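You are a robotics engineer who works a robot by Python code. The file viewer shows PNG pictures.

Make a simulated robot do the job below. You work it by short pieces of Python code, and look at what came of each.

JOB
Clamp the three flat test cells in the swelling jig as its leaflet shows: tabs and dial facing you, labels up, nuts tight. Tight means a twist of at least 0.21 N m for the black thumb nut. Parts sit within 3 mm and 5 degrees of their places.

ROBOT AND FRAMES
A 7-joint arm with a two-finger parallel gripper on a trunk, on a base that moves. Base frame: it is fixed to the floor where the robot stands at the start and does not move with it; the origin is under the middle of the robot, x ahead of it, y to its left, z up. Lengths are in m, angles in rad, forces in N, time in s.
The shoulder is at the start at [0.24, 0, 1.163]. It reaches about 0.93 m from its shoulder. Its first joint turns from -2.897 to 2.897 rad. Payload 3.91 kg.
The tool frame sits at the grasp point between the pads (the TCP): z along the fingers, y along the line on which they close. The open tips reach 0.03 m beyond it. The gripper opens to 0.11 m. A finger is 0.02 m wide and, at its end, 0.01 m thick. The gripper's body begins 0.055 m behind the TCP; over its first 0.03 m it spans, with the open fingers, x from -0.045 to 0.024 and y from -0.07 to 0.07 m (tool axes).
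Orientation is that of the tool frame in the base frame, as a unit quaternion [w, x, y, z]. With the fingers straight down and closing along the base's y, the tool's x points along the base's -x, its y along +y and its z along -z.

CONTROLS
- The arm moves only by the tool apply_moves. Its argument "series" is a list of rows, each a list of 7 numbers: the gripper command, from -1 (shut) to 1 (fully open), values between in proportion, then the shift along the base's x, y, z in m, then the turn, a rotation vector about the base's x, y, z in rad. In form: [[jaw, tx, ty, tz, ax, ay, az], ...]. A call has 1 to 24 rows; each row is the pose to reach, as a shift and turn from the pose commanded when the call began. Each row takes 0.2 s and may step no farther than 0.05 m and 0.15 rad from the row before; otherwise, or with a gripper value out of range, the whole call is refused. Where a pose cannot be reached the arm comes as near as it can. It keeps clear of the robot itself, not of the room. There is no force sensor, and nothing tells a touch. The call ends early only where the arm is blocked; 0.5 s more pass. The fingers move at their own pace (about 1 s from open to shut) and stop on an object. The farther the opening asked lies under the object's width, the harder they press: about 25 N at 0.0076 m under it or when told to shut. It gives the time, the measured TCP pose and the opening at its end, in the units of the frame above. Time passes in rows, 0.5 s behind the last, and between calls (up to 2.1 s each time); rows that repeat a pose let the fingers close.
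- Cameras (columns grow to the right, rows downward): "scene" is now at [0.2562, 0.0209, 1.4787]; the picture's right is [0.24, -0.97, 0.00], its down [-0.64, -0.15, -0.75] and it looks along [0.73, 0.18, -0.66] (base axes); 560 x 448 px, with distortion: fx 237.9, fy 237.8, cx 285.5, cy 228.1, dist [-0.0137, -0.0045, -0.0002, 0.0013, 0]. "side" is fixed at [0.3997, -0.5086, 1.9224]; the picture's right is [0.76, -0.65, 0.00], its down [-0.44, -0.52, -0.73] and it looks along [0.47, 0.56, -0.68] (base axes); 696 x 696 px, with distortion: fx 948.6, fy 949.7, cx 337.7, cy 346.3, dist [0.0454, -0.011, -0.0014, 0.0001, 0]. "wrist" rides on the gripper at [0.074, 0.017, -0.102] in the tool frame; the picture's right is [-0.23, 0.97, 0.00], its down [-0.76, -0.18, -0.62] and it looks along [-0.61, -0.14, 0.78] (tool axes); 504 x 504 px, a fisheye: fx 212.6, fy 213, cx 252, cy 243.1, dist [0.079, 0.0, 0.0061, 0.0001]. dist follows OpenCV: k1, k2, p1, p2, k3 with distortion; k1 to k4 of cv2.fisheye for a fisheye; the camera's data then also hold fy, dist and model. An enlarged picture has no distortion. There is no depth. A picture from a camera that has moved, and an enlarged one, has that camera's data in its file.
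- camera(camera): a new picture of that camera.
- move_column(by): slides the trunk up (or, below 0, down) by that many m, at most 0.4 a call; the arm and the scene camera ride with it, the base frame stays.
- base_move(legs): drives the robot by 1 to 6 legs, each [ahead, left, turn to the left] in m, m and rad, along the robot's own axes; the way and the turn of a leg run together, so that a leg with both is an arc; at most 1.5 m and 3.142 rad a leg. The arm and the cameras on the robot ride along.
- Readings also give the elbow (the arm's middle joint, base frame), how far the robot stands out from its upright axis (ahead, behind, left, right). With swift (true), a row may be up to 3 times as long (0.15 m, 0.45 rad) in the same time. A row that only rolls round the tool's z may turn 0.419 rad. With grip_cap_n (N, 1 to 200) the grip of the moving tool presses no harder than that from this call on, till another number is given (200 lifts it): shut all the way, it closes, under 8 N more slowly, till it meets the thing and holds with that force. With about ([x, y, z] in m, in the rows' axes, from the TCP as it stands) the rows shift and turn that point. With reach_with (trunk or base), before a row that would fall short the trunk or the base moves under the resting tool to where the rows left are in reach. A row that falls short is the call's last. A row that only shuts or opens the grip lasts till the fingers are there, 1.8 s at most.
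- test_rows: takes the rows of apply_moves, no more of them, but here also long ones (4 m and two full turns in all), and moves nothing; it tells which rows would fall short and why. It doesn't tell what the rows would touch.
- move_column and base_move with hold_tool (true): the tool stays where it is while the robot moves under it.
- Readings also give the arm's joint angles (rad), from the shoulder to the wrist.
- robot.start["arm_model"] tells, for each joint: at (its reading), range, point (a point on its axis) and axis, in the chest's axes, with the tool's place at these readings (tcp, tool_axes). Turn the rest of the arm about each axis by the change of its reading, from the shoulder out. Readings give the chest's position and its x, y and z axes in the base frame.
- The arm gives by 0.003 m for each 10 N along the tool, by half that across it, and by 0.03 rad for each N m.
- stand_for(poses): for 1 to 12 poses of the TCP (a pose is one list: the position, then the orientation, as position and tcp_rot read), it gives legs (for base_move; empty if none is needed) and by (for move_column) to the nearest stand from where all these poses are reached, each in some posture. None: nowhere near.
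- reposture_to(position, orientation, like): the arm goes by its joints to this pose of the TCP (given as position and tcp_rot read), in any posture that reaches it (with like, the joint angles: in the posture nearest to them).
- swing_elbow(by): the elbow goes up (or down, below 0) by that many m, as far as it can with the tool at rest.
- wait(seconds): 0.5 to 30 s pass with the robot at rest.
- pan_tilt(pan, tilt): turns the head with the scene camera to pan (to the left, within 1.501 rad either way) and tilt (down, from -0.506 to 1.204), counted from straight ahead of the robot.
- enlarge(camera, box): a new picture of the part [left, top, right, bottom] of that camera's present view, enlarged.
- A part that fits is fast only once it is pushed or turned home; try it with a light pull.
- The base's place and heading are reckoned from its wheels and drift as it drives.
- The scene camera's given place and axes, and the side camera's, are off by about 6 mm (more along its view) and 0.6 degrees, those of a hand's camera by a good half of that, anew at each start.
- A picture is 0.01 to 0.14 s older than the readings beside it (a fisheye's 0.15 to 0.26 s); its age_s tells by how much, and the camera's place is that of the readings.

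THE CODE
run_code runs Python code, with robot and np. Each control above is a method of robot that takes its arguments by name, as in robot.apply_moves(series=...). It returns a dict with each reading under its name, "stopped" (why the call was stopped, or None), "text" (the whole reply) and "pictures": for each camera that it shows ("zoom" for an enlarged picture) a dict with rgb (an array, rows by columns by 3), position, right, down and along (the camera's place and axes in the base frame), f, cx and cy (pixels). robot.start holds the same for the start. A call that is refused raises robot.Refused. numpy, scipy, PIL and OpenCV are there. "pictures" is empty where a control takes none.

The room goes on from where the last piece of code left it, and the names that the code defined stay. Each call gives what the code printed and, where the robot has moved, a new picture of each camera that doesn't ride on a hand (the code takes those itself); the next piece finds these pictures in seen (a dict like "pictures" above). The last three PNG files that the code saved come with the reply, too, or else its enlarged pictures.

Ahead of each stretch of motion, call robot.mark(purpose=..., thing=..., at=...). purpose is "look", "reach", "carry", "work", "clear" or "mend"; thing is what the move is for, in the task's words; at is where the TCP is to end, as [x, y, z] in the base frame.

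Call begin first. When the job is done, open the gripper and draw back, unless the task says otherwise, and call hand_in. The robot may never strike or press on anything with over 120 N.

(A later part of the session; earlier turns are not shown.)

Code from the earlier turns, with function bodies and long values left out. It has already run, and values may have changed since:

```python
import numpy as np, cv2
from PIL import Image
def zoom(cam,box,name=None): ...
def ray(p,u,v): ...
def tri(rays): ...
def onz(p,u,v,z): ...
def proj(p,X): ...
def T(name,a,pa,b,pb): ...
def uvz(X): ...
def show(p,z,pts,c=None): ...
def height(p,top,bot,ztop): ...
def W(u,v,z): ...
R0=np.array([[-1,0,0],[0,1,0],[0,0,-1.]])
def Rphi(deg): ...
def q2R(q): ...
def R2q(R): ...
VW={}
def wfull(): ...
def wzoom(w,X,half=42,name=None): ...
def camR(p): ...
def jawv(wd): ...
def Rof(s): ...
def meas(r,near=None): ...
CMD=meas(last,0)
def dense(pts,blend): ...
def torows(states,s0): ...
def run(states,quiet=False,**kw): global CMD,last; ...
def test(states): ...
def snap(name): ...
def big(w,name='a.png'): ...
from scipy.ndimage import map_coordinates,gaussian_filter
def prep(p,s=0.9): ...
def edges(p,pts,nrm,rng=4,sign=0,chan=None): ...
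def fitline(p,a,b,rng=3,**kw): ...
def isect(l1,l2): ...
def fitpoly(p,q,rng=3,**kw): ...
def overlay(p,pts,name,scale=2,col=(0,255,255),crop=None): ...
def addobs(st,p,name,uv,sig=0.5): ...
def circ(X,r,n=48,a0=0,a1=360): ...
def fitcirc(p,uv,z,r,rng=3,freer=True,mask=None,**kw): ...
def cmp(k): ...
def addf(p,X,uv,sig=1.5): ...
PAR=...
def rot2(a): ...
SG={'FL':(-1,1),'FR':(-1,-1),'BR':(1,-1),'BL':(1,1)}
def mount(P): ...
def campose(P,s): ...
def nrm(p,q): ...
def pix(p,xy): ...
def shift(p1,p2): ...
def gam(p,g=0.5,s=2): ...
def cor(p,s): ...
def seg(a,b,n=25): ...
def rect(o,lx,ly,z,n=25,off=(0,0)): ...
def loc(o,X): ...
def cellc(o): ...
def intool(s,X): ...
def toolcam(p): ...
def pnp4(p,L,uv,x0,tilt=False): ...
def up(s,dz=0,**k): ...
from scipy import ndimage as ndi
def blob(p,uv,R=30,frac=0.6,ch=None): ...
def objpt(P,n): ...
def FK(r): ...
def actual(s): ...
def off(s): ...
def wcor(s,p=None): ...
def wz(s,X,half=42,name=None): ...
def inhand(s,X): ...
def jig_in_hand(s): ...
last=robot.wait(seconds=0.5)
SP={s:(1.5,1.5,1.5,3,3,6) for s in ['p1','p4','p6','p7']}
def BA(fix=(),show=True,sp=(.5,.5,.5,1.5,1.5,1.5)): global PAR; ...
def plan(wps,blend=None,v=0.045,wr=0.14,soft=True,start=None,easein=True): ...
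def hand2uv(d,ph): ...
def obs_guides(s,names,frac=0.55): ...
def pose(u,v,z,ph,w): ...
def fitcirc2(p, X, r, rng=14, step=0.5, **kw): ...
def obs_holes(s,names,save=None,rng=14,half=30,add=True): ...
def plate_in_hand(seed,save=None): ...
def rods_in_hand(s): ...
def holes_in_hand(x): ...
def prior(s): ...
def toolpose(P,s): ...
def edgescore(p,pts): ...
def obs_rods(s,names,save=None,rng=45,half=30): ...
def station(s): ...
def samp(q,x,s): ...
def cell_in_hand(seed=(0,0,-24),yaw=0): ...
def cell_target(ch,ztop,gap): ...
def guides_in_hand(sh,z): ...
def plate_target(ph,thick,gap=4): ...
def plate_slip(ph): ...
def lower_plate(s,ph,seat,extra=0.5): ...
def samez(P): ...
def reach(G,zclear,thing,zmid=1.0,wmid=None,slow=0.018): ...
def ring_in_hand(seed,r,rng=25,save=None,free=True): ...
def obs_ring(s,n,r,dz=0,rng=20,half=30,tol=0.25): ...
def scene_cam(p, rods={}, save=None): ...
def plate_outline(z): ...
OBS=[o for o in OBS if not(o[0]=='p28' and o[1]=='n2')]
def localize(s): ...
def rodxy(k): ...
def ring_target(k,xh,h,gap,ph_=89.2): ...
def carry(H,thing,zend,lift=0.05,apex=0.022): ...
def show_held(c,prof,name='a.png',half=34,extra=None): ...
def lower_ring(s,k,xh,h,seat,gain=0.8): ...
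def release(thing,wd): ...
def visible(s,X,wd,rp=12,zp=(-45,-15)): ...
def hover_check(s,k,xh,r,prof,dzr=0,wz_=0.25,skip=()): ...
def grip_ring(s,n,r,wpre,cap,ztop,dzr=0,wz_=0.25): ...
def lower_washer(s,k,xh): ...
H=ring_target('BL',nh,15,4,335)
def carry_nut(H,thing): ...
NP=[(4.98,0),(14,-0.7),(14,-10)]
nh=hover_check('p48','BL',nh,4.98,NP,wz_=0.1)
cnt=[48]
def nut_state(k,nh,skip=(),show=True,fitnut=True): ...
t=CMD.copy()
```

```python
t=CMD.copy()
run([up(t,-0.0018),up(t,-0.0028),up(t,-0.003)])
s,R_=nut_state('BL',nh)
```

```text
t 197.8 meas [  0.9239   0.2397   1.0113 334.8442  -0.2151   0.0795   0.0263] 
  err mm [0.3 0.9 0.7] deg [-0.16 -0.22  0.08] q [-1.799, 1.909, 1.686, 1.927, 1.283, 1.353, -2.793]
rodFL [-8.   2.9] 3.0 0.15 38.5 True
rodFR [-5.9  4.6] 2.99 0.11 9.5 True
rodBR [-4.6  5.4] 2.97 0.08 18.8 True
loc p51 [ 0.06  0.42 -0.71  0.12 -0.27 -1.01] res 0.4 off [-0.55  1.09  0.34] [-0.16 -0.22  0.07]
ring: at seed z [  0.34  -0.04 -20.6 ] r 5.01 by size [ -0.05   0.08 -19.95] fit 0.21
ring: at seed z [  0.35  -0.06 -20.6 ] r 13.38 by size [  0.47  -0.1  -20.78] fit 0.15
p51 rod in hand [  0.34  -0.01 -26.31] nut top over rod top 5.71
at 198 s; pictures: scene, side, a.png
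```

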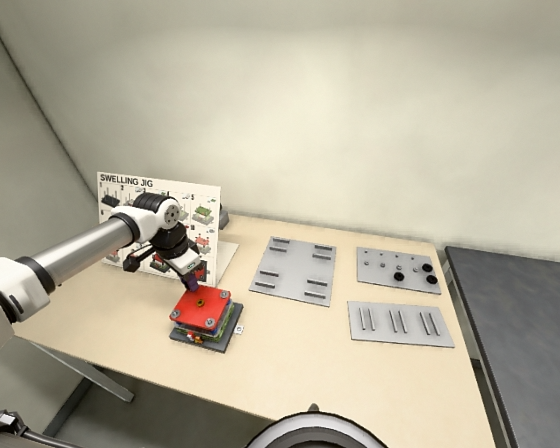

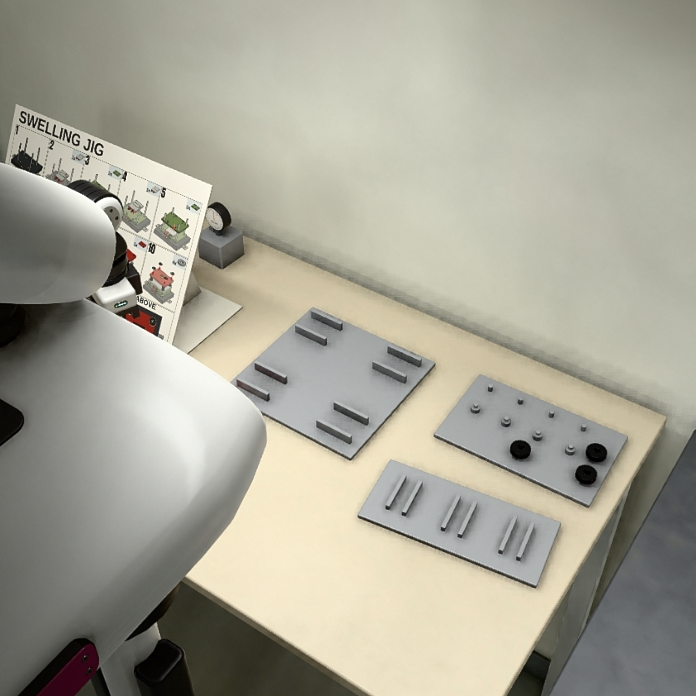

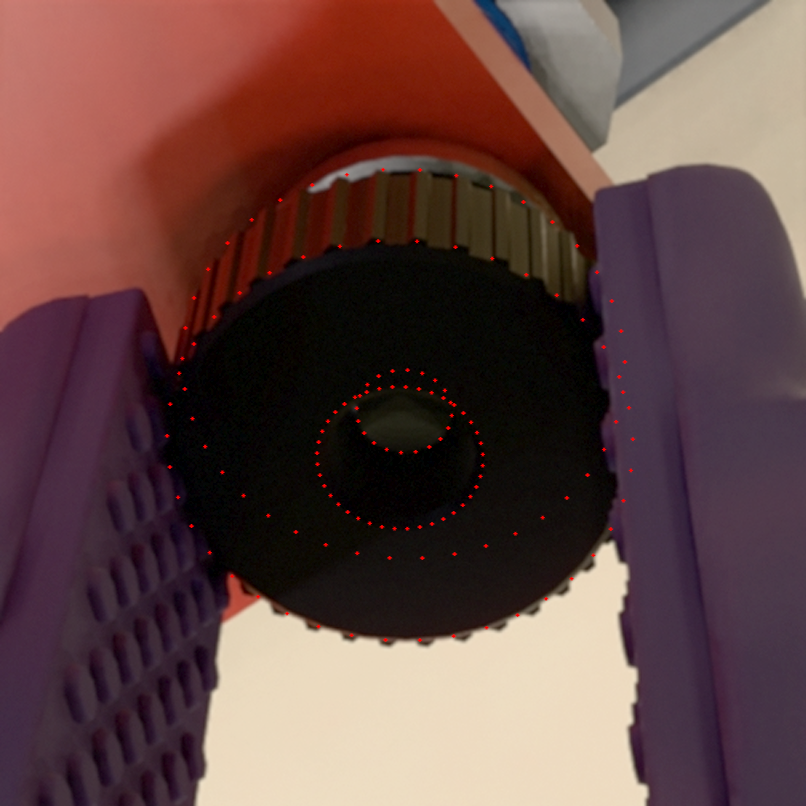

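```python
def roll(dphi,dz=0,w=None,step=23.5,start=None,soft=True):
    s0=CMD if start is None else start
    for n in range(1,40):
        wt=np.ones(n)
        if n>=3: wt[0]=0.6;wt[-1]=0.45
        if wt.sum()*step>=abs(dphi): break
    if soft: wt=np.r_[wt,0.02]
    f=np.cumsum(wt)/wt.sum()
    return [up(s0,dz*a,ph=s0[3]+dphi*a,w=s0[6] if w is None else w) for a in f]
st=roll(-322,-0.0011);print(len(st))
try:
    run(st)
except robot.Refused as e:
    print('refused',e)
s,R_=nut_state('BL',nh+[0.15,0.05,0])
print(last['text'])
```

```text
16
t 201.3 meas [ 0.9219  0.2388  1.0105 12.7281 -0.2265  0.1199  0.0264] 
  err mm [-1.8 -0.   1. ] deg [-0.27 -0.23  0.12] q [-1.803, 1.628, 1.489, 1.927, 1.485, 1.628, 2.777]
rodFL [13.1  2.5] 3.01 0.17 46.8 True
rodFR [ -2.  -15.9] 3.0 0.09 10.8 True
rodBR [-10.7  -8. ] 2.98 0.12 16.0 True
loc p52 [ 0.04  0.04 -0.7   0.33  0.65 13.42] res 3.0 off [-0.25  0.67  0.19] [ 0.5  -0.16  0.09]
ring: at seed z [  0.33  -0.1  -20.6 ] r 5.01 by size [ -0.16   0.05 -19.78] fit 0.12
ring: at seed z [  0.34  -0.1  -20.6 ] r 13.4 by size [  0.35  -0.11 -20.61] fit 0.11
p52 rod in hand [  0.06   0.23 -25.06] nut top over rod top 4.46
time: 201.3
position: [0.8254, 0.475, 1.0105]
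tcp_rot: [-0.001, -0.243, 0.97, -0.002]
gripper_width: 0.0264
joint angles: [-1.803, 1.628, 1.489, 1.927, 1.485, 1.628, 2.777]
elbow: [0.4781, 0.3953, 1.1935]
joints allow a turn about the tool's z of: [0.175, -5.76]
trunk travel left (down, up): [-0.685, -0.003]
robot x, y, heading: [0.3818, 0.0005, 0.259]
stands out: [0.6, 0.34, 0.426, 0.34]
chest position: [0.5142, 0.0366, 1.1688]
chest axes: [[0.9675, 0.2527, 0.0001], [-0.2527, 0.9675, 0.0001], [-0.0001, -0.0001, 1.0]]
head pan, tilt: [0.237, 0.717]
at 201 s; pictures: scene, side, a.png
```

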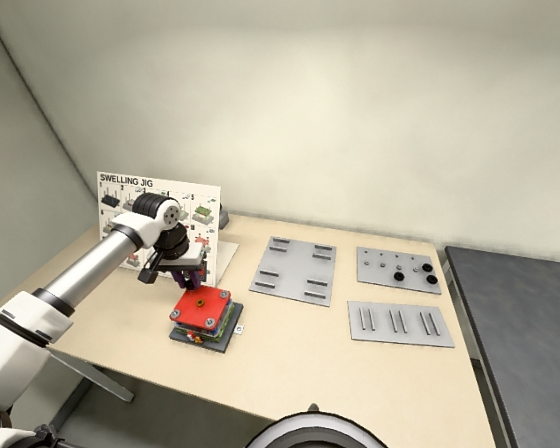

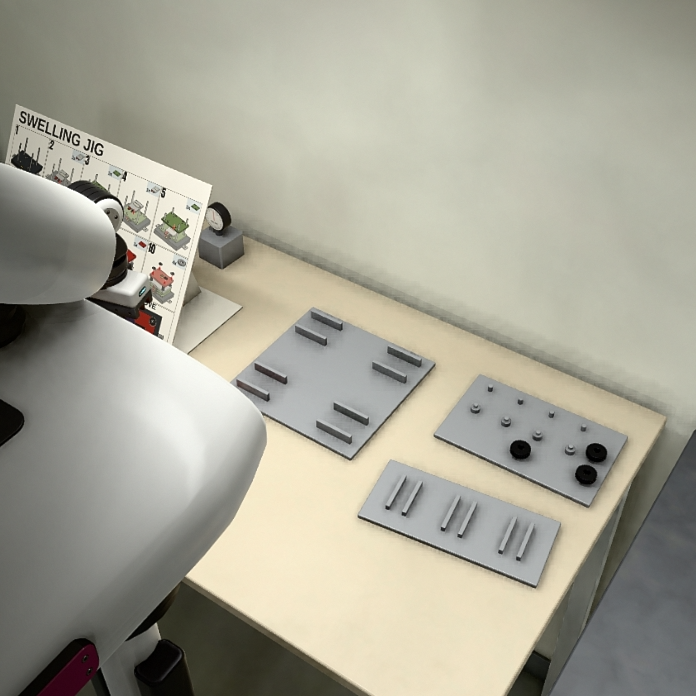

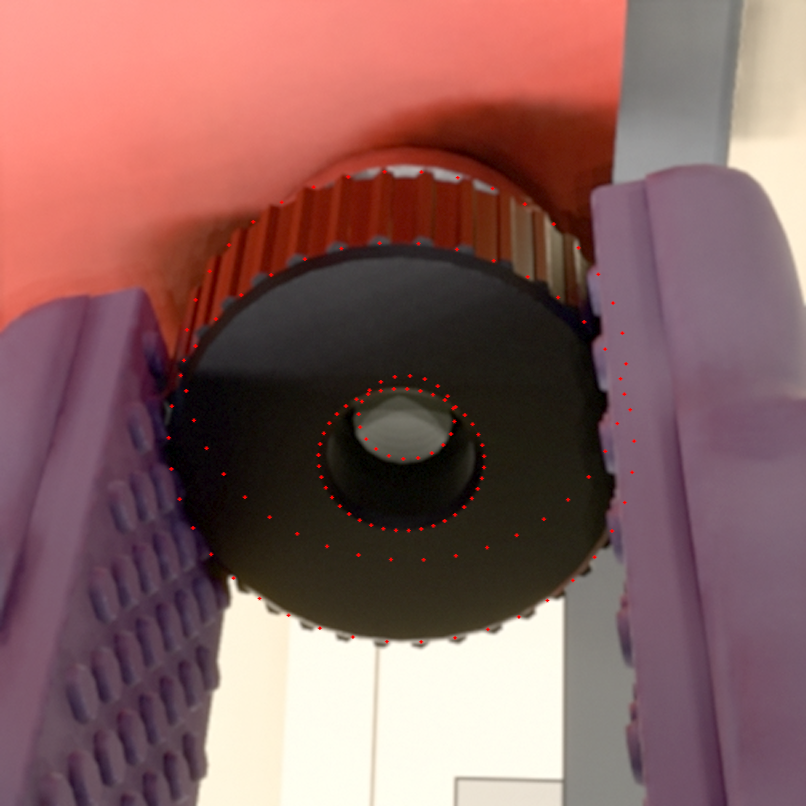

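```python
def stroke(back,fwd,dzup=0.0,cap=15,pitch=1.25):
    s0=up(CMD,w=0.037)
    st=[s0]+roll(back,dzup,start=s0,soft=False)
    st.append(up(st[-1],w=0))
    run(st,quiet=True,grip_cap_n=cap)
    print('regrip width',last['gripper_width'])
    st=roll(-fwd,-pitch*fwd/360/1e3);st.append(st[-1])
    run(st)
stroke(324,324,0.0009)
nh=np.array([0.3,-0.1,-20.6])
def nut_state(k,nh,skip=(),show=True):
    cnt[0]+=1;s='p%d'%cnt[0];station(s);SP[s]=(.8,.8,1.2,2,2,5)
    vis=[j for j in SG if j!=k and j not in skip and visible(s,objpt(PAR,'rod'+j),last['gripper_width']*1e3,15)]
    if vis: obs_rods(s,['rod'+j for j in vis],None,40)
    if any(o[0]==s for o in OBS): localize(s)
    R_=inhand(s,objpt(PAR,'rod'+k))
    a,b=ring_in_hand([R_[0],R_[1],nh[2]],4.98,rng=25);a2,b2=ring_in_hand(a,13.4,rng=2)
    c=R0@mount(PAR)[0]*1e3;dv=a2-c;n_=c+dv*((R_[:2]-c[:2])@dv[:2])/(dv[:2]@dv[:2])
    print(s,'rod in hand',np.round(R_,2),'nut top on axis',np.round(n_,2),'over rod top',round(n_[2]-R_[2],2),'by size',round(b2[2]-R_[2],2))
    if show: show_held(n_,NP,extra=circ(R_/1e3,0.00295,20),half=36)
    return s,R_,n_
s,R_,nh=nut_state('BL',nh)
```

```text
regrip width 0.0254
t 209.5 meas [ 0.923   0.2386  1.009  12.9503  0.0049  0.229   0.0253] 
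  err mm [-0.7 -0.2 -0.2] deg [-0.05  0.    0.23] q [-1.801, 1.618, 1.491, 1.929, 1.496, 1.634, 2.772]
rodFL [-0.6 -1.7] 3.01 0.2 46.5 True
rodFR [-10.1 -10.2] 3.0 0.13 11.0 True
rodBR [-13.5  -3.7] 2.98 0.12 16.3 True
loc p53 [-0.08  0.7  -0.77  0.41 -0.23  8.83] res 0.3 off [-0.46  0.81 -1.37] [ 0.34 -0.08  0.29]
ring: at seed z [  0.83  -0.19 -20.6 ] r 5.03 by size [  0.05   0.04 -19.31] fit 0.08
ring: at seed z [  0.85  -0.2  -20.6 ] r 13.49 by size [  0.38  -0.06 -19.81] fit 0.14
p53 rod in hand [  0.3   -0.01 -23.27] nut top on axis [  0.29  -0.03 -19.67] over rod top 3.6 by size 3.46
at 210 s; pictures: scene, side, a.png
```

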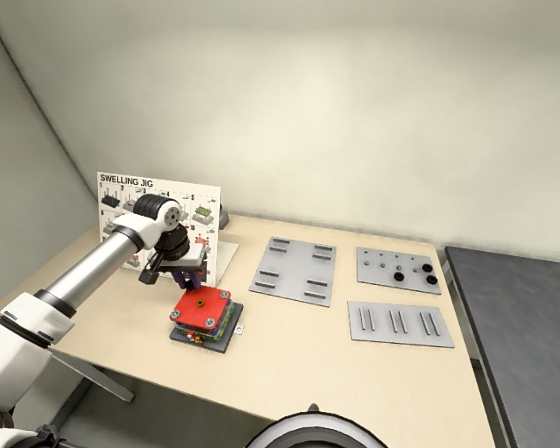

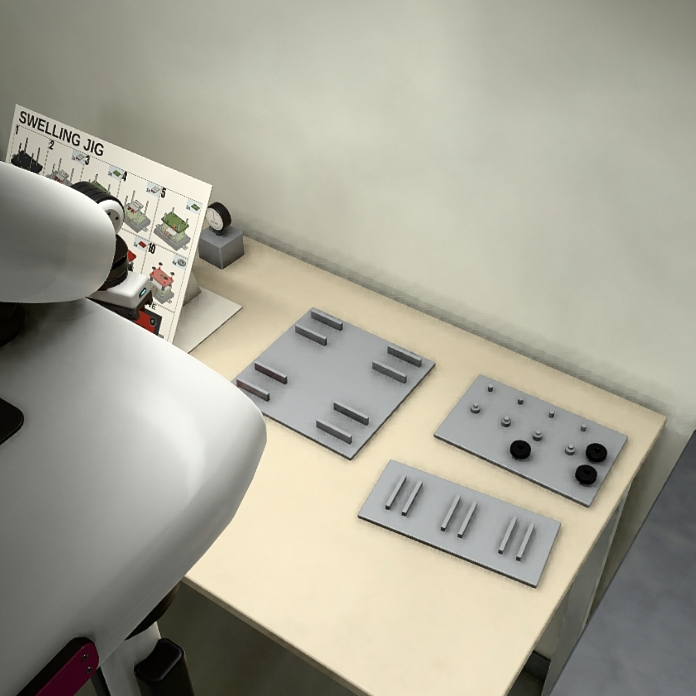

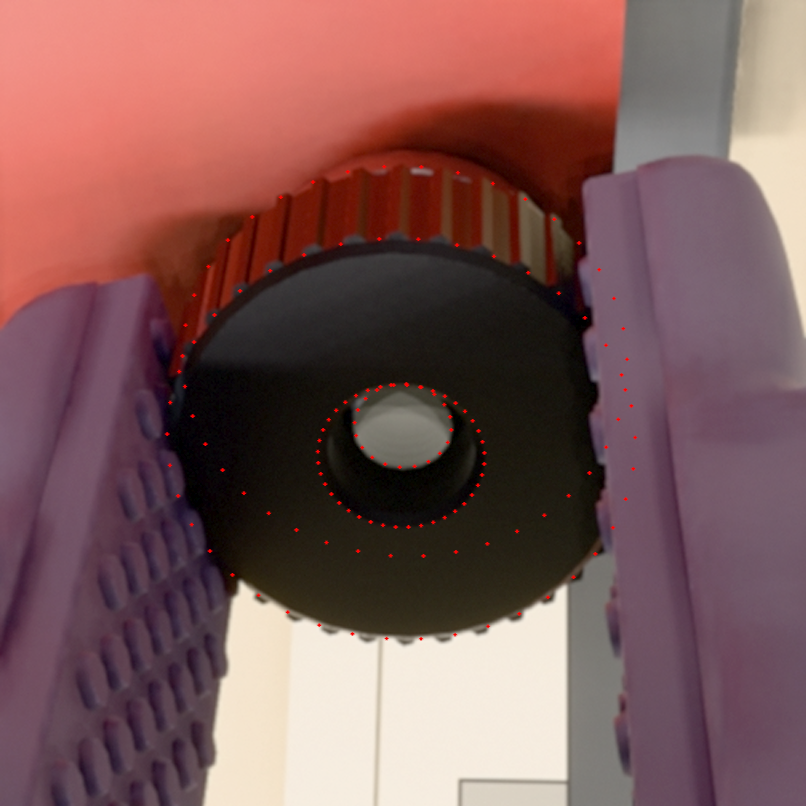

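```python
def ribphase(n_,save=None):
    wt=toolcam(wfull());p=wzoom(wt,(np.array(n_)+[0,0,-3])/1e3,36);q=toolcam(p);G=prep(p,0.7).mean(0)
    a=np.radians(np.arange(-42,42.1,0.25));prof=0
    for r in (14.1,14.25,14.4):
        X=np.array(n_)+np.stack([r*np.cos(a),r*np.sin(a),0*a-0.7],1);uv=proj(q,X/1e3);prof=prof+map_coordinates(G,[uv[:,1],uv[:,0]],order=1)
    prof=prof-ndi.gaussian_filter1d(prof,40);win=np.hanning(len(a))
    amp={N:np.sum(win*prof*np.exp(-1j*N*a)) for N in (36,)}
    z=amp[36];return float(np.degrees(-np.angle(z))/36),float(abs(z)/win.sum()),p
def regrip(back,dzup=0.0,cap=15):
    s0=up(CMD,w=0.037)
    st=[s0]+roll(back,dzup,start=s0,soft=False)
    st.append(up(st[-1],w=0))
    run(st,quiet=True,grip_cap_n=cap)
    print('regrip width',last['gripper_width'],'q7',last['joint angles'][6])
def turn(fwd,pitch=1.25,step=23.5):
    st=roll(-fwd,-pitch*fwd/360/1e3,step=step);run(st)
regrip(324,0.0003)
s,R_,nh=nut_state('BL',nh,show=False);a0,m0,p0_=ribphase(nh)
turn(324)
s,R_,nh=nut_state('BL',nh);a1,m1,p1_=ribphase(nh);print(a0,m0,a1,m1)
Image.fromarray((255*(np.hstack([p0_['rgb'],p1_['rgb']])/255.)**0.6).astype(np.uint8)).save('b.png')
```

```text
regrip width 0.0265 q7 -2.843
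rodFL [1.7 7.6] 3.0 0.14 39.3 True
rodFR [1.4 5. ] 2.98 0.07 8.6 True
rodBR [1.2 6.3] 2.97 0.1 19.1 True
loc p54 [-0.53  0.04 -0.45 -0.04  0.52 -0.11] res 0.2 off [-0.71  0.98 -0.99] [ 0.18  0.21 -0.11]
ring: at seed z [  1.33  -1.46 -19.67] r 5.07 by size [  0.04  -1.06 -17.56] fit 0.05
ring: at seed z [  1.06  -1.28 -19.67] r 13.42 by size [  0.97  -1.25 -19.52] fit 0.04
p54 rod in hand [  0.43  -0.07 -23.94] nut top on axis [  0.15  -1.   -18.18] over rod top 5.77 by size 4.42
t 218.1 meas [ 0.9227  0.2385  1.0085 13.0895 -0.2292  0.0046  0.0254] 
  err mm [-1.  -0.2  0.1] deg [ 0.09 -0.23  0.  ] q [-1.805, 1.62, 1.492, 1.93, 1.494, 1.627, 2.772]
rodFL [22.5  1. ] 3.01 0.14 46.9 True
rodFR [  0.5 -24.3] 3.0 0.07 12.2 True
rodBR [-11.7 -15.4] 2.97 0.12 15.6 True
loc p55 [-0.    0.04 -0.54  0.2   0.06 24.77] res 0.5 off [-0.84  0.76 -0.94] [ 1.42 -0.15  0.  ]
ring: at seed z [ -0.7    0.36 -18.18] r 4.92 by size [  0.21   0.1  -19.68] fit 0.1
ring: at seed z [ -0.41   0.26 -18.18] r 13.38 by size [ -0.33   0.24 -18.32] fit 0.08
p55 rod in hand [  0.57  -0.01 -22.87] nut top on axis [  0.57  -0.02 -19.8 ] over rod top 3.07 by size 4.55
3.720096863113489 0.8886987490567151 -2.2846737192284414 15.604212315928745
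at 218 s; pictures: scene, side, a.png, b.png
```

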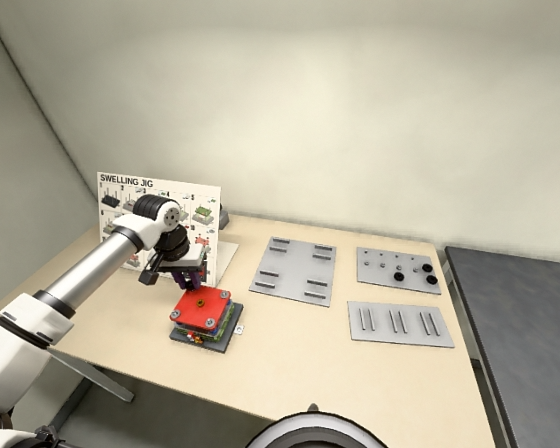

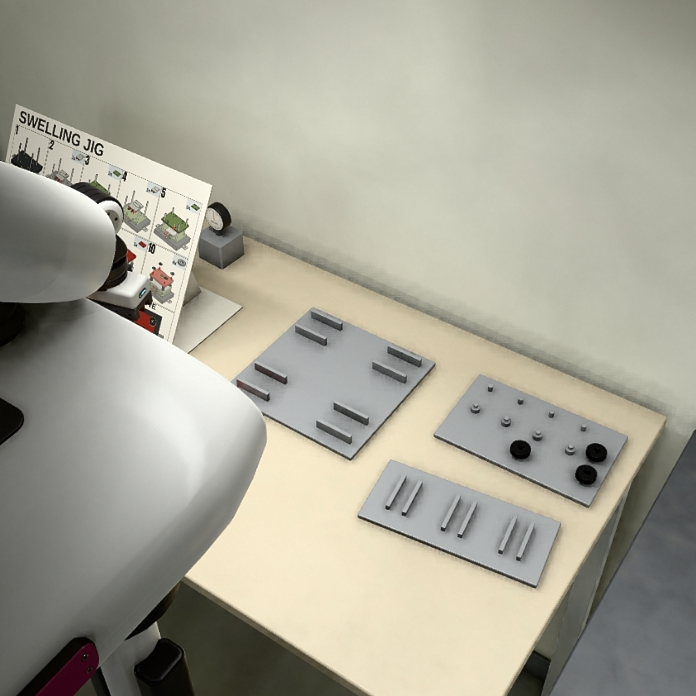

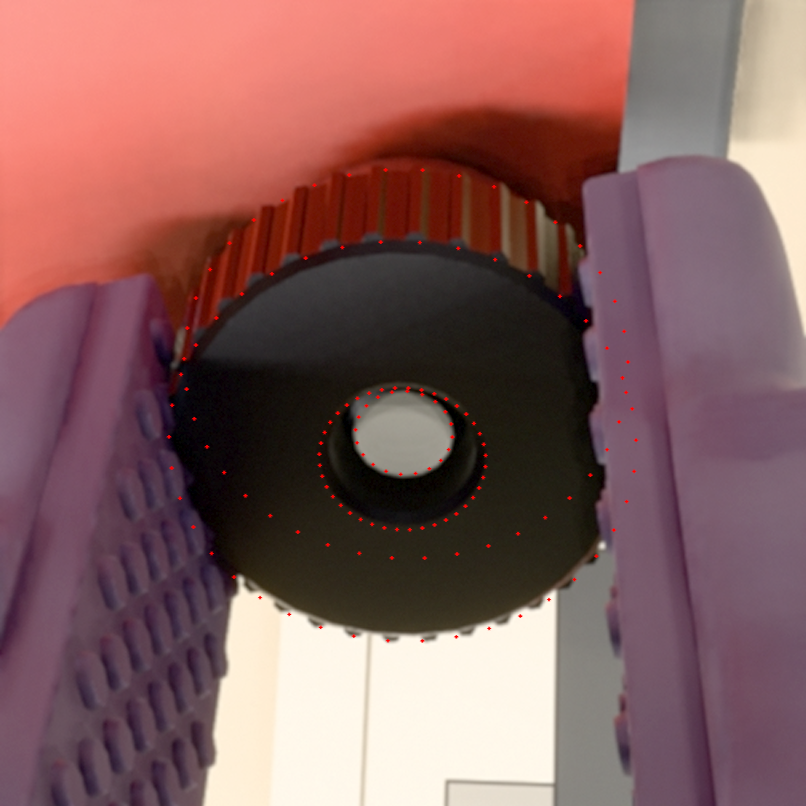

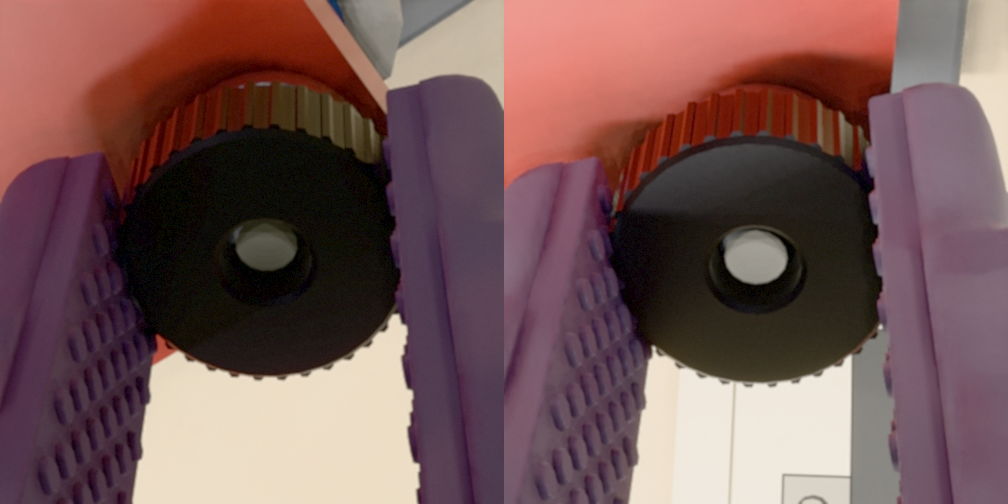

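```python
print(VW[s]['full']['age_s'],VW['p53']['full']['age_s'],VW['p52']['full']['age_s'])
last=robot.wait(seconds=0.5)
def bright(p,g=0.45):
    q={k:v for k,v in p.items() if not k.startswith('_')};q['rgb']=(255*(cv2.GaussianBlur(p['rgb'],(0,0),0.8)/255.)**g).astype(np.uint8);return q
def nut_height(R_,h0,save=None):
    wt=toolcam(wfull());p=bright(wzoom(wt,(R_+[0,0,h0])/1e3,36));q=toolcam(p)
    c1,r1,e1,pts1=fitcirc2(q,R_/1e3,0.00295,8,cap=25)
    Xr=onz(q,*c1,R_[2]/1e3)
    hs=np.arange(h0-1.5,h0+1.5,0.05);sc=[]
    G=prep(q,1.0).mean(0)
    for h in hs:
        tot=0
        for r,sg,dz in [(4.98,1,0),(13.4,-1,0)]:
            a=map_coordinates(G,proj(q,circ(Xr+[0,0,(h+dz)/1e3],(r+0.12)/1e3,90))[:,::-1].T,order=1);b=map_coordinates(G,proj(q,circ(Xr+[0,0,(h+dz)/1e3],(r-0.12)/1e3,90))[:,::-1].T,order=1)
            tot+=np.minimum(np.abs(a-b),12).mean()
        sc.append(tot)
    h=hs[int(np.argmax(sc))]
    if save: overlay(q,np.vstack([pts1,proj(q,circ(Xr+[0,0,h/1e3],0.00498,30)),proj(q,circ(Xr+[0,0,h/1e3],0.0134,50))]),save,1.6,(0,255,0))
    print('rod fit r',round(r1*1e3,2),'shift',np.round(Xr*1e3-R_,2),'nut top over rod top',round(h,2),'score',round(max(sc),1),round(np.median(sc),1));return Xr*1e3+[0,0,h],h
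def nut_state(k,h0,skip=(),save='a.png'):
    cnt[0]+=1;s='p%d'%cnt[0];station(s);SP[s]=(.8,.8,1.2,2,2,8)
    vis=[j for j in SG if j!=k and j not in skip and visible(s,objpt(PAR,'rod'+j),last['gripper_width']*1e3,15)]
    if vis: obs_rods(s,['rod'+j for j in vis],None,40)
    if any(o[0]==s for o in OBS): localize(s)
    R_=inhand(s,objpt(PAR,'rod'+k));n_,h=nut_height(R_,h0,save);print('nut in hand',np.round(n_,2),'width',last['gripper_width'],'age',VW[s]['full']['age_s'])
    return s,n_,h
s,nh,h=nut_state('BL',2.7);print(ribphase(nh)[:2],last['joint angles'])
```

```text
0.161 0.185 0.158
rodFL [-1.3  0.1] 3.01 0.15 46.0 True
rodFR [-4.3  0.1] 3.0 0.08 11.1 True
rodBR [-3.4  2.8] 2.97 0.11 15.2 True
loc p56 [-0.04  0.08 -0.54  0.18 -0.07 -0.08] res 0.1 off [-0.87  0.81 -0.95] [ 0.11 -0.15  0.  ]
rod fit r 3.08 shift [ 0.06 -0.03  0.  ] nut top over rod top 2.35 score 18.7 11.4
nut in hand [  0.65  -0.07 -20.52] width 0.0254 age 0.169
(-2.1600590831491484, 103.16673739625102) [-1.805, 1.62, 1.492, 1.93, 1.494, 1.627, 2.77]
at 219 s; pictures: scene, side, a.png
```

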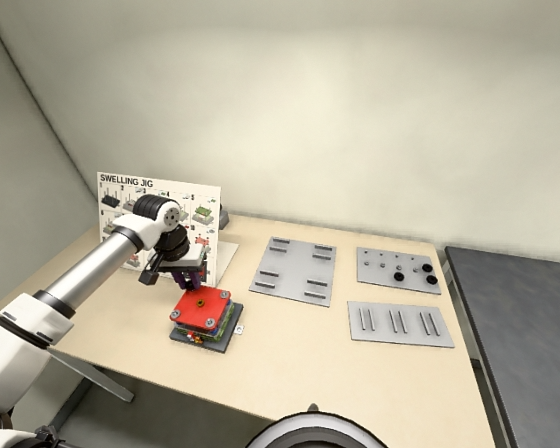

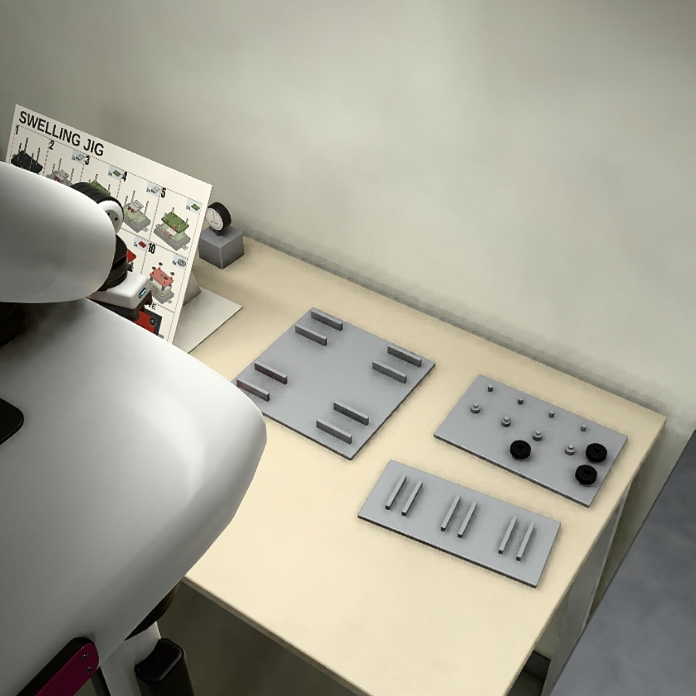

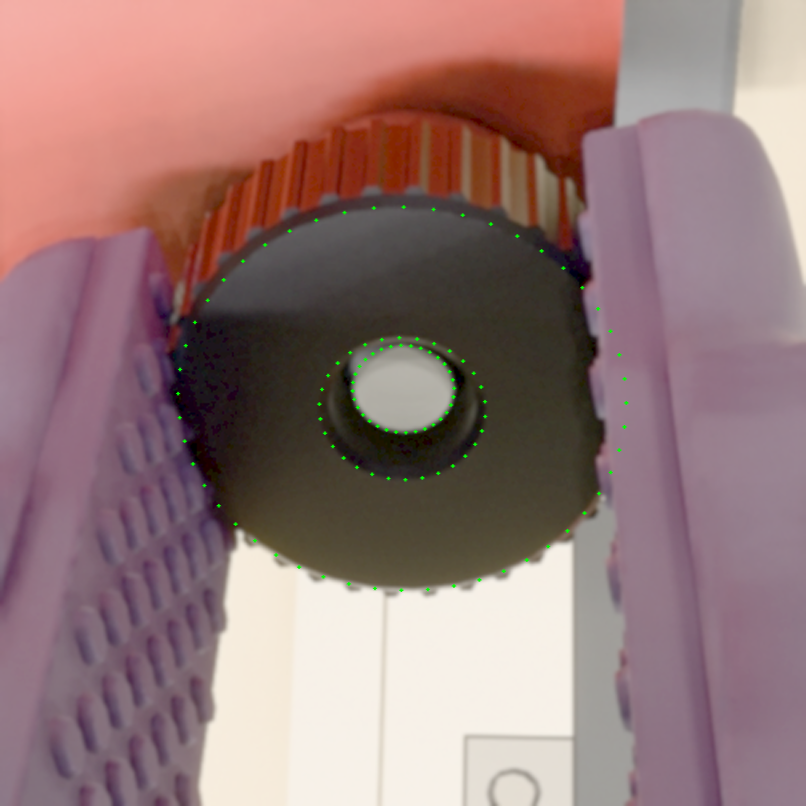

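```python
regrip(300,0.0)
s,nh,h=nut_state('BL',2.35,save=None);a0=ribphase(nh);print('rib',a0[:2]);ims=[bright(a0[2])['rgb']]
def turn(fwd,pitch=1.25,step=23.5,hold=1):
    st=roll(-fwd,-pitch*fwd/360/1e3,step=step);st+=[st[-1]]*hold;run(st)
turn(60,step=12,hold=2)
s,nh,h=nut_state('BL',2.2,save='a.png');a1=ribphase(nh);print('rib',a1[:2]);ims.append(bright(a1[2])['rgb'])
Image.fromarray(np.hstack(ims)).save('b.png')
```

```text
regrip width 0.0271 q7 -2.428
rodFL [-2.3 -2.3] 2.99 0.14 31.5 True
rodFR [-0.7 -1.2] 2.95 0.1 18.0 True
loc p57 [ 0.28 -0.08  0.08 -0.1  -0.05 -1.14] res 0.1 off [-0.55  1.32 -0.89] [-0.06 -0.01 -0.07]
rod fit r 3.12 shift [0.19 0.06 0.  ] nut top over rod top 2.55 score 21.3 14.7
nut in hand [  0.7   -0.1  -20.37] width 0.0271 age 0.189
rib (-1.84721516182556, 76.84050312323468)
t 225.3 meas [  0.9244   0.2406   1.0078 252.8172   0.       0.       0.0271] 
  err mm [ 0.7  1.8 -0.4] deg [-0.18  0.    0.  ] q [-1.808, 1.775, 1.6, 1.929, 1.388, 1.471, -1.396]
rodFL [-1.2  5. ] 2.97 0.1 13.0 True
loc p58 [ 0.11  0.17 -0.49  0.05 -0.12 -1.04] res 0.0 off [-0.12  1.41 -1.  ] [-0.09 -0.07 -0.11]
rod fit r 3.12 shift [ 0.02 -0.01  0.  ] nut top over rod top 2.5 score 21.9 14.7
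nut in hand [  0.6   -0.05 -20.1 ] width 0.0271 age 0.174
rib (-1.9076116074210978, 35.65204556501481)
at 225 s; pictures: scene, side, a.png, b.png
```

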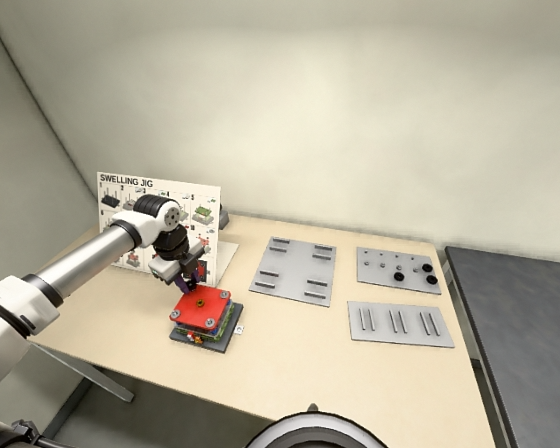

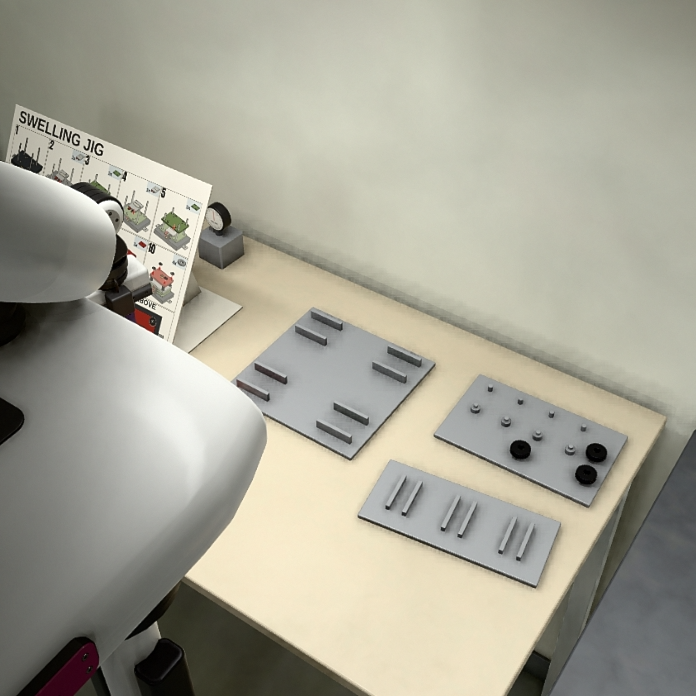

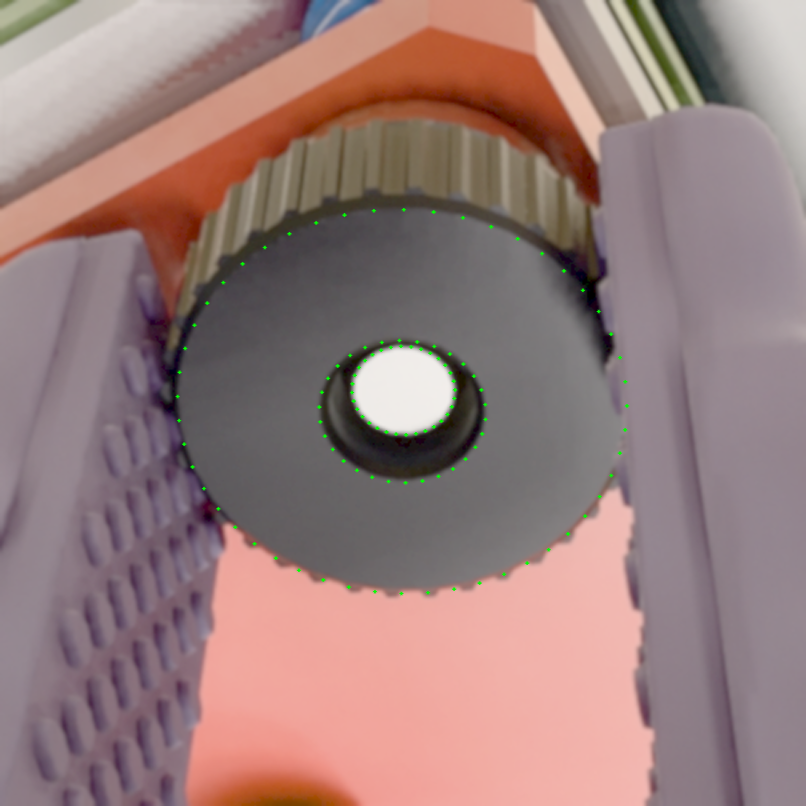

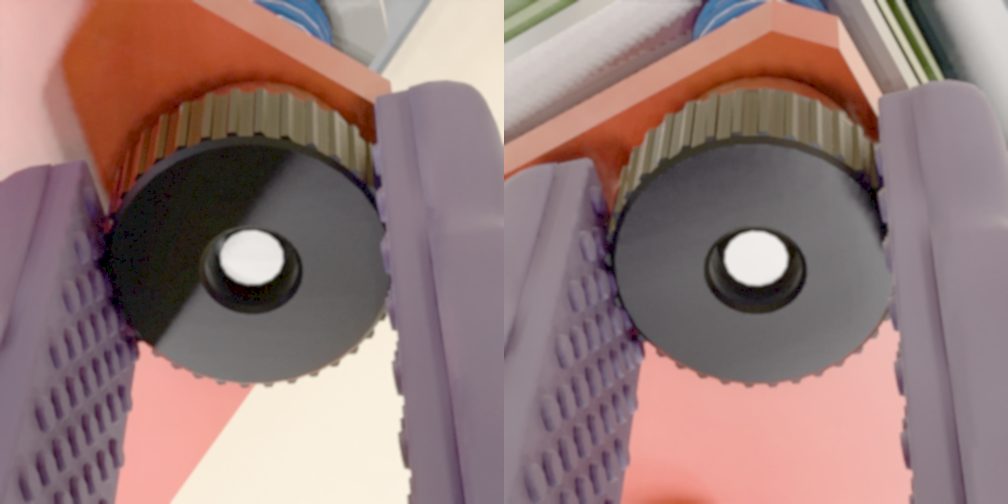

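```python
import inspect
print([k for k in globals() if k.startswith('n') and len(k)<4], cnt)
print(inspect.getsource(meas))
turn(80,step=16,hold=1)
s,n_,h=nut_state('BL',2.2,save='a.png')
print(ribphase(n_)[:2])
```

```text
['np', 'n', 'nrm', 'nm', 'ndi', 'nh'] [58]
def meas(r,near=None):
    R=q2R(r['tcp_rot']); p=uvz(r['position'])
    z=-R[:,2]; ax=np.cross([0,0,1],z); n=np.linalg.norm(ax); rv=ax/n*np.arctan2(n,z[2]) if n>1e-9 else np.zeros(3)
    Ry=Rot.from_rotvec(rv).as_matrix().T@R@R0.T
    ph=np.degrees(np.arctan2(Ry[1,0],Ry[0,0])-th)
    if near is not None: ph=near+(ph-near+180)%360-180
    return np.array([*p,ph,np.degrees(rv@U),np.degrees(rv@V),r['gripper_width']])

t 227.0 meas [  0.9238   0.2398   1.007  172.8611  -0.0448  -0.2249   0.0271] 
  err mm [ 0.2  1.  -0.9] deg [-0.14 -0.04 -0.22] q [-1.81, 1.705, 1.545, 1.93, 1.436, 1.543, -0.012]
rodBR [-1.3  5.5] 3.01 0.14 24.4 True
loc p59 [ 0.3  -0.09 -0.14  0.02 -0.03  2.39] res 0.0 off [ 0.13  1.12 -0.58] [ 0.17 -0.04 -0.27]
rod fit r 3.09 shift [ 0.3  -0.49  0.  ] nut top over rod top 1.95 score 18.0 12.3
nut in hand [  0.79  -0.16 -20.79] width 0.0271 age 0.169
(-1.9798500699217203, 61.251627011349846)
at 227 s; pictures: scene, side, a.png
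```

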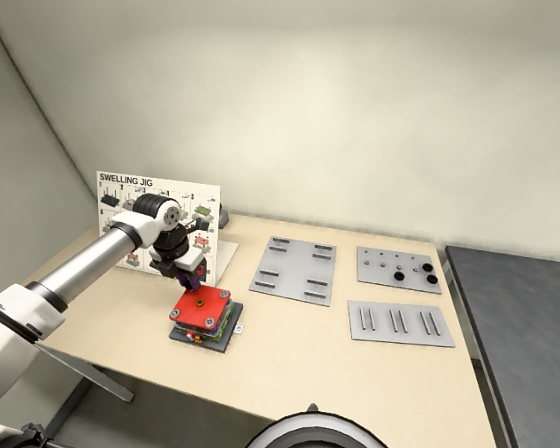

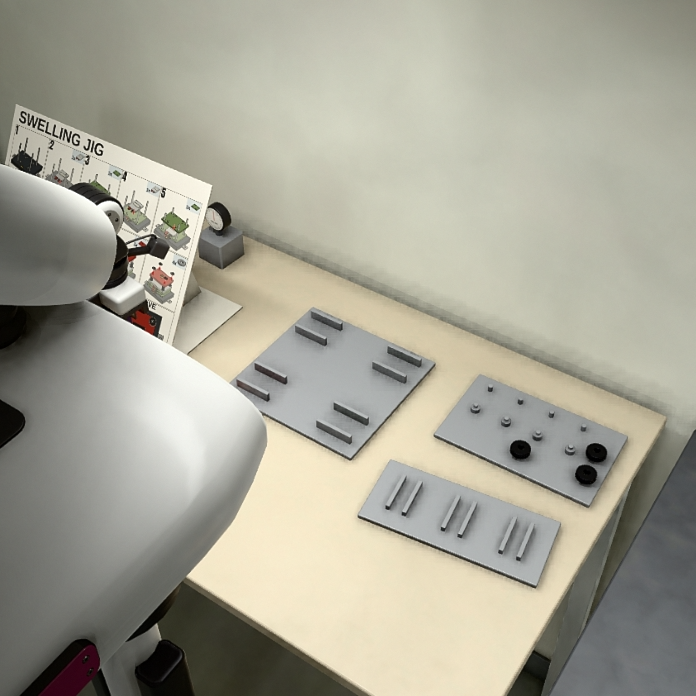

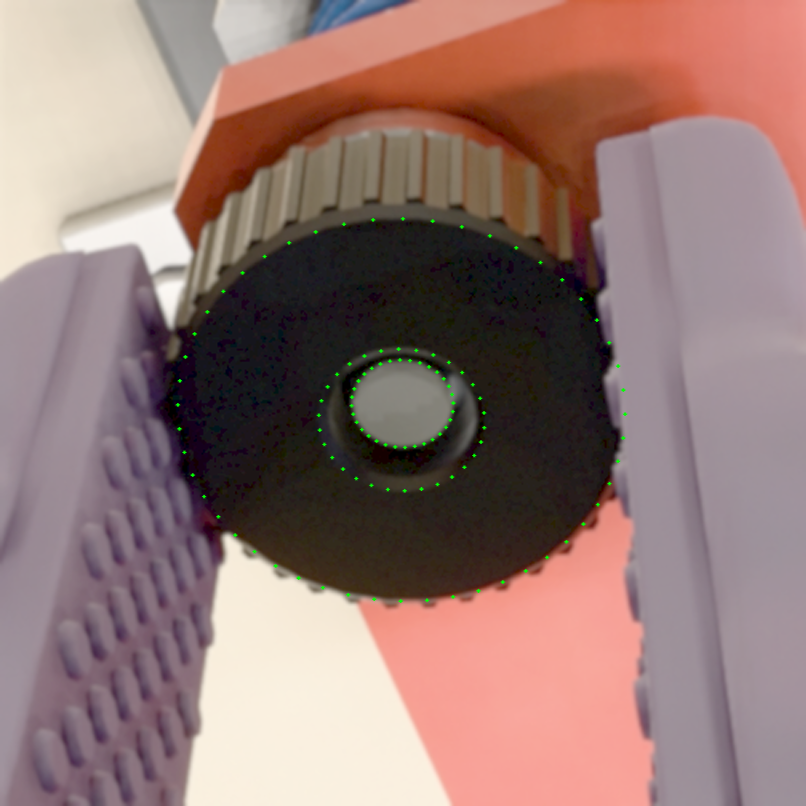

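```python
turn(80,step=16,hold=1)
s,n_,h=nut_state('BL',1.8,save='a.png')
print(ribphase(n_)[:2])
```

```text
t 228.7 meas [ 0.9234  0.2395  1.0068 92.5789 -0.0896 -0.0715  0.0271] 
  err mm [-0.2  0.7 -0.8] deg [-0.42 -0.09 -0.07] q [-1.806, 1.658, 1.513, 1.93, 1.468, 1.592, 1.382]
rodFL [-2.2 12.2] 2.98 0.14 11.2 True
rodFR [6.8 6.3] 3.01 0.16 23.8 True
rodBR [ 3.3 -2.2] 3.02 0.21 42.3 True
loc p60 [-0.38 -0.15 -0.88  0.46 -0.05  9.65] res 0.3 off [-0.31  0.47 -1.16] [ 0.28 -0.03 -0.13]
rod fit r 3.07 shift [-0.02 -0.06 -0.  ] nut top over rod top 1.65 score 15.6 10.9
nut in hand [  0.36  -0.06 -20.24] width 0.0271 age 0.164
(-2.1516005087455143, 75.87998781335645)
at 229 s; pictures: scene, side, a.png
```

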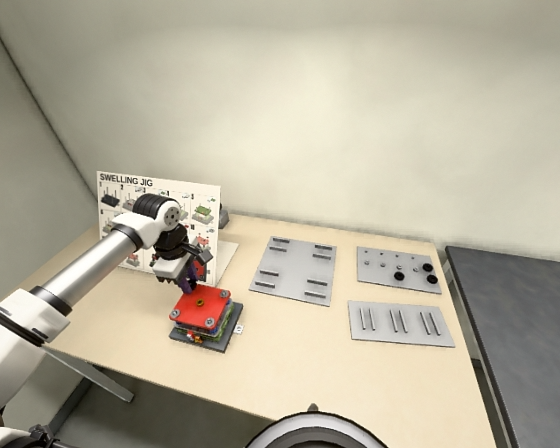

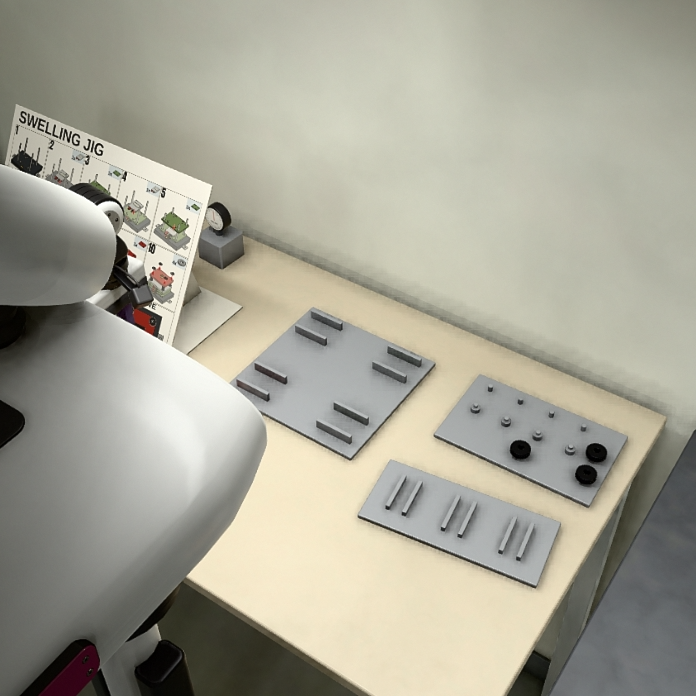

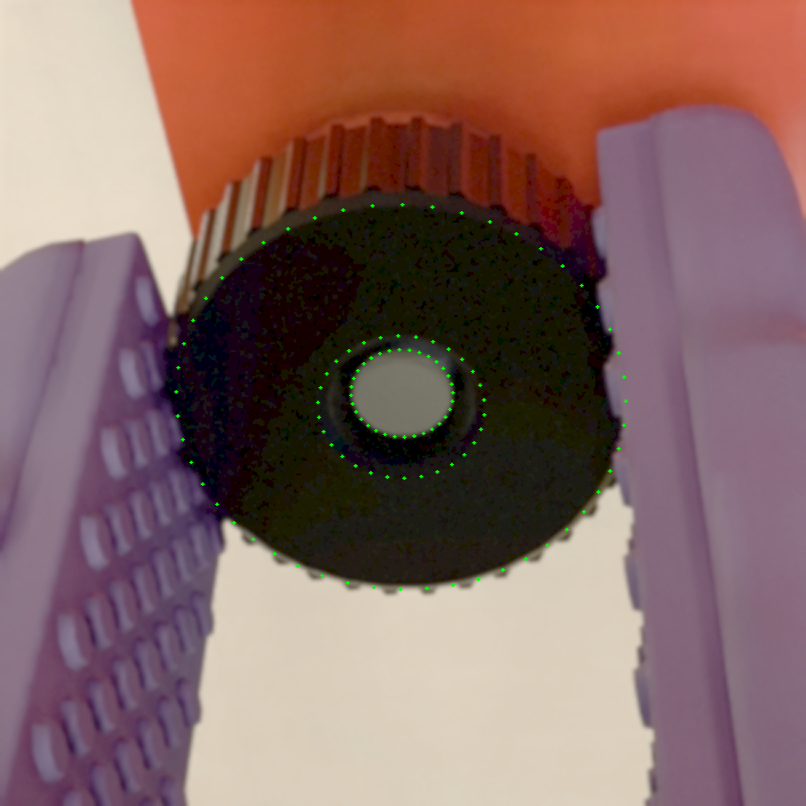

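```python
turn(80,step=16,hold=1)
s,n_,h=nut_state('BL',1.5,save='a.png')
print(ribphase(n_)[:2])
zoom('scene',[160,270,245,338],'sc_j')
```

```text
t 230.4 meas [ 0.9225  0.2388  1.0071 12.9503 -0.1121  0.117   0.0271] 
  err mm [-1.1  0.  -0.3] deg [-0.05 -0.11  0.12] q [-1.803, 1.623, 1.491, 1.929, 1.491, 1.628, 2.772]
rodFL [-6.3  3.7] 3.01 0.17 47.2 True
rodFR [-7.2  2.4] 3.01 0.12 12.0 True
rodBR [-7.4  5.5] 2.98 0.12 17.3 True
loc p61 [-0.36  0.41 -0.72  0.13  0.46  0.04] res 0.3 off [-0.6   0.84 -1.03] [-0.06 -0.13  0.09]
rod fit r 3.12 shift [ 0.06 -0.03  0.  ] nut top over rod top 1.3 score 19.4 11.8
nut in hand [  0.41  -0.07 -20.44] width 0.0271 age 0.159
(-2.2708527859745575, 102.45667663442687)
Traceback (most recent call last):
  File "code108", line 4, in <module>
    zoom('scene',[160,270,245,338],'sc_j')
    ~~~~^^^^^^^^^^^^^^^^^^^^^^^^^^^^^^^^^^
  File "code2", line 5, in zoom
    if name: Image.fromarray(p['rgb']).save(name)
             ~~~~~~~~~~~~~~~~~~~~~~~~~~~~~~^^^^^^
ValueError: unknown file extension:
at 230 s; pictures: scene, side, a.png
```

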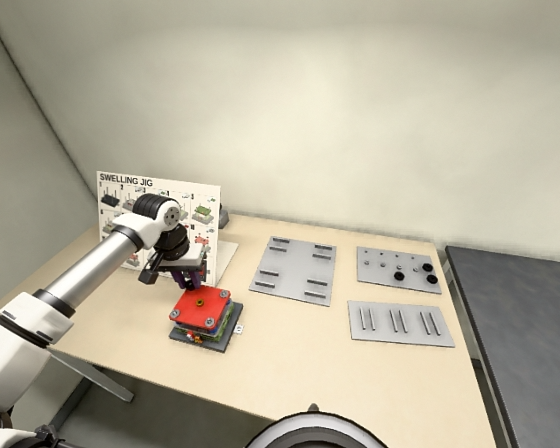

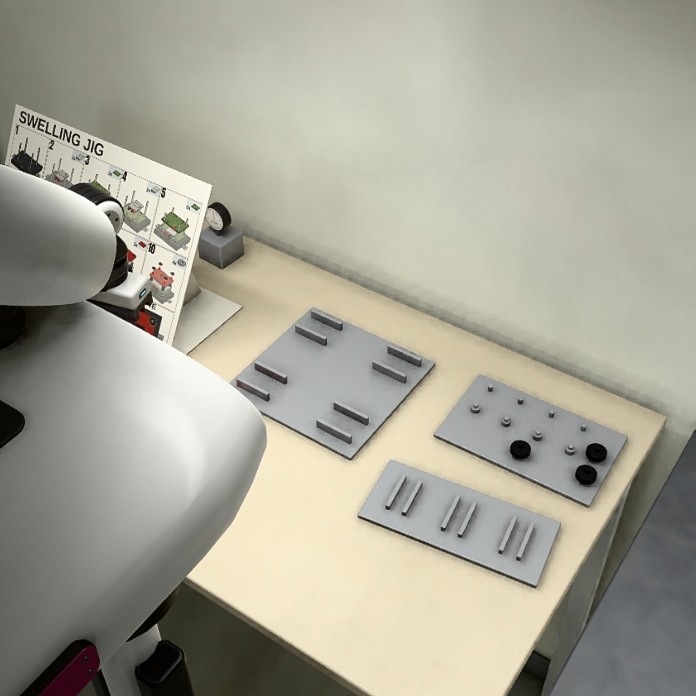

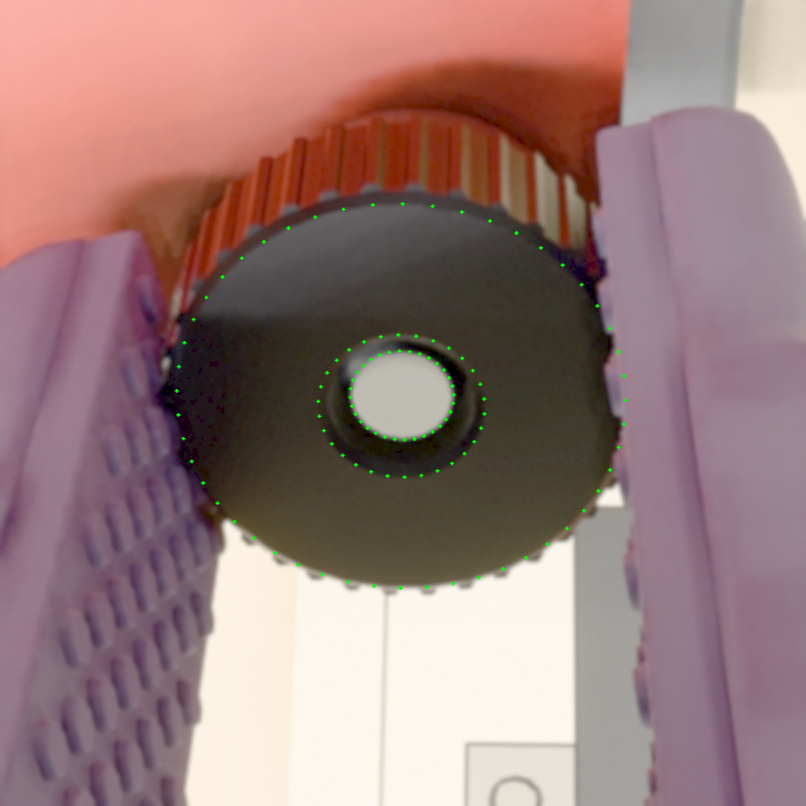

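```python
zoom('scene',[160,270,245,338],'sc_j.png')
w=wfull();Image.fromarray(w['rgb']).resize((1008,1008),Image.LANCZOS).save('w.png')
print(PAR.keys())
```

```text
dict_keys(['mount', 'lab', 'fing', 'jig', 'g1', 'g2', 'red', 'gy', 'c1', 'c2', 'c3', '@side', '@sc1', '@sc2', '@p0', '@p1', '@p2', '@p3', '@p4', 'guide', '@p6', '@p7', '@p8', '@p9', '@p10', '@p11', '@p12', '@p13', '@p14', '@p15', '@p16', '@p17', '@p18', '@p19', '@p20', '@p21', '@p22', '@p23', '@p24', '@p25', '@p26', '@p27', 's1', 's2', 's3', 's4', 'w1', 'w2', 'w3', 'w4', 'n1', 'n2', 'n3', 'n4', '@p28', '@p29', '@p30', '@p31', '@p32', '@p33', '@p34', '@p35', '@p36', '@p37', '@p38', '@p39', '@p40', '@p41', '@p42', '@p43', '@p44', '@p45', '@p46', '@p47', '@p48', '@p49', '@p50', '@p51', '@p52', '@p53', '@p54', '@p55', '@p56', '@p57', '@p58', '@p59', '@p60', '@p61'])
at 230 s; pictures: sc_j.png, w.png
```

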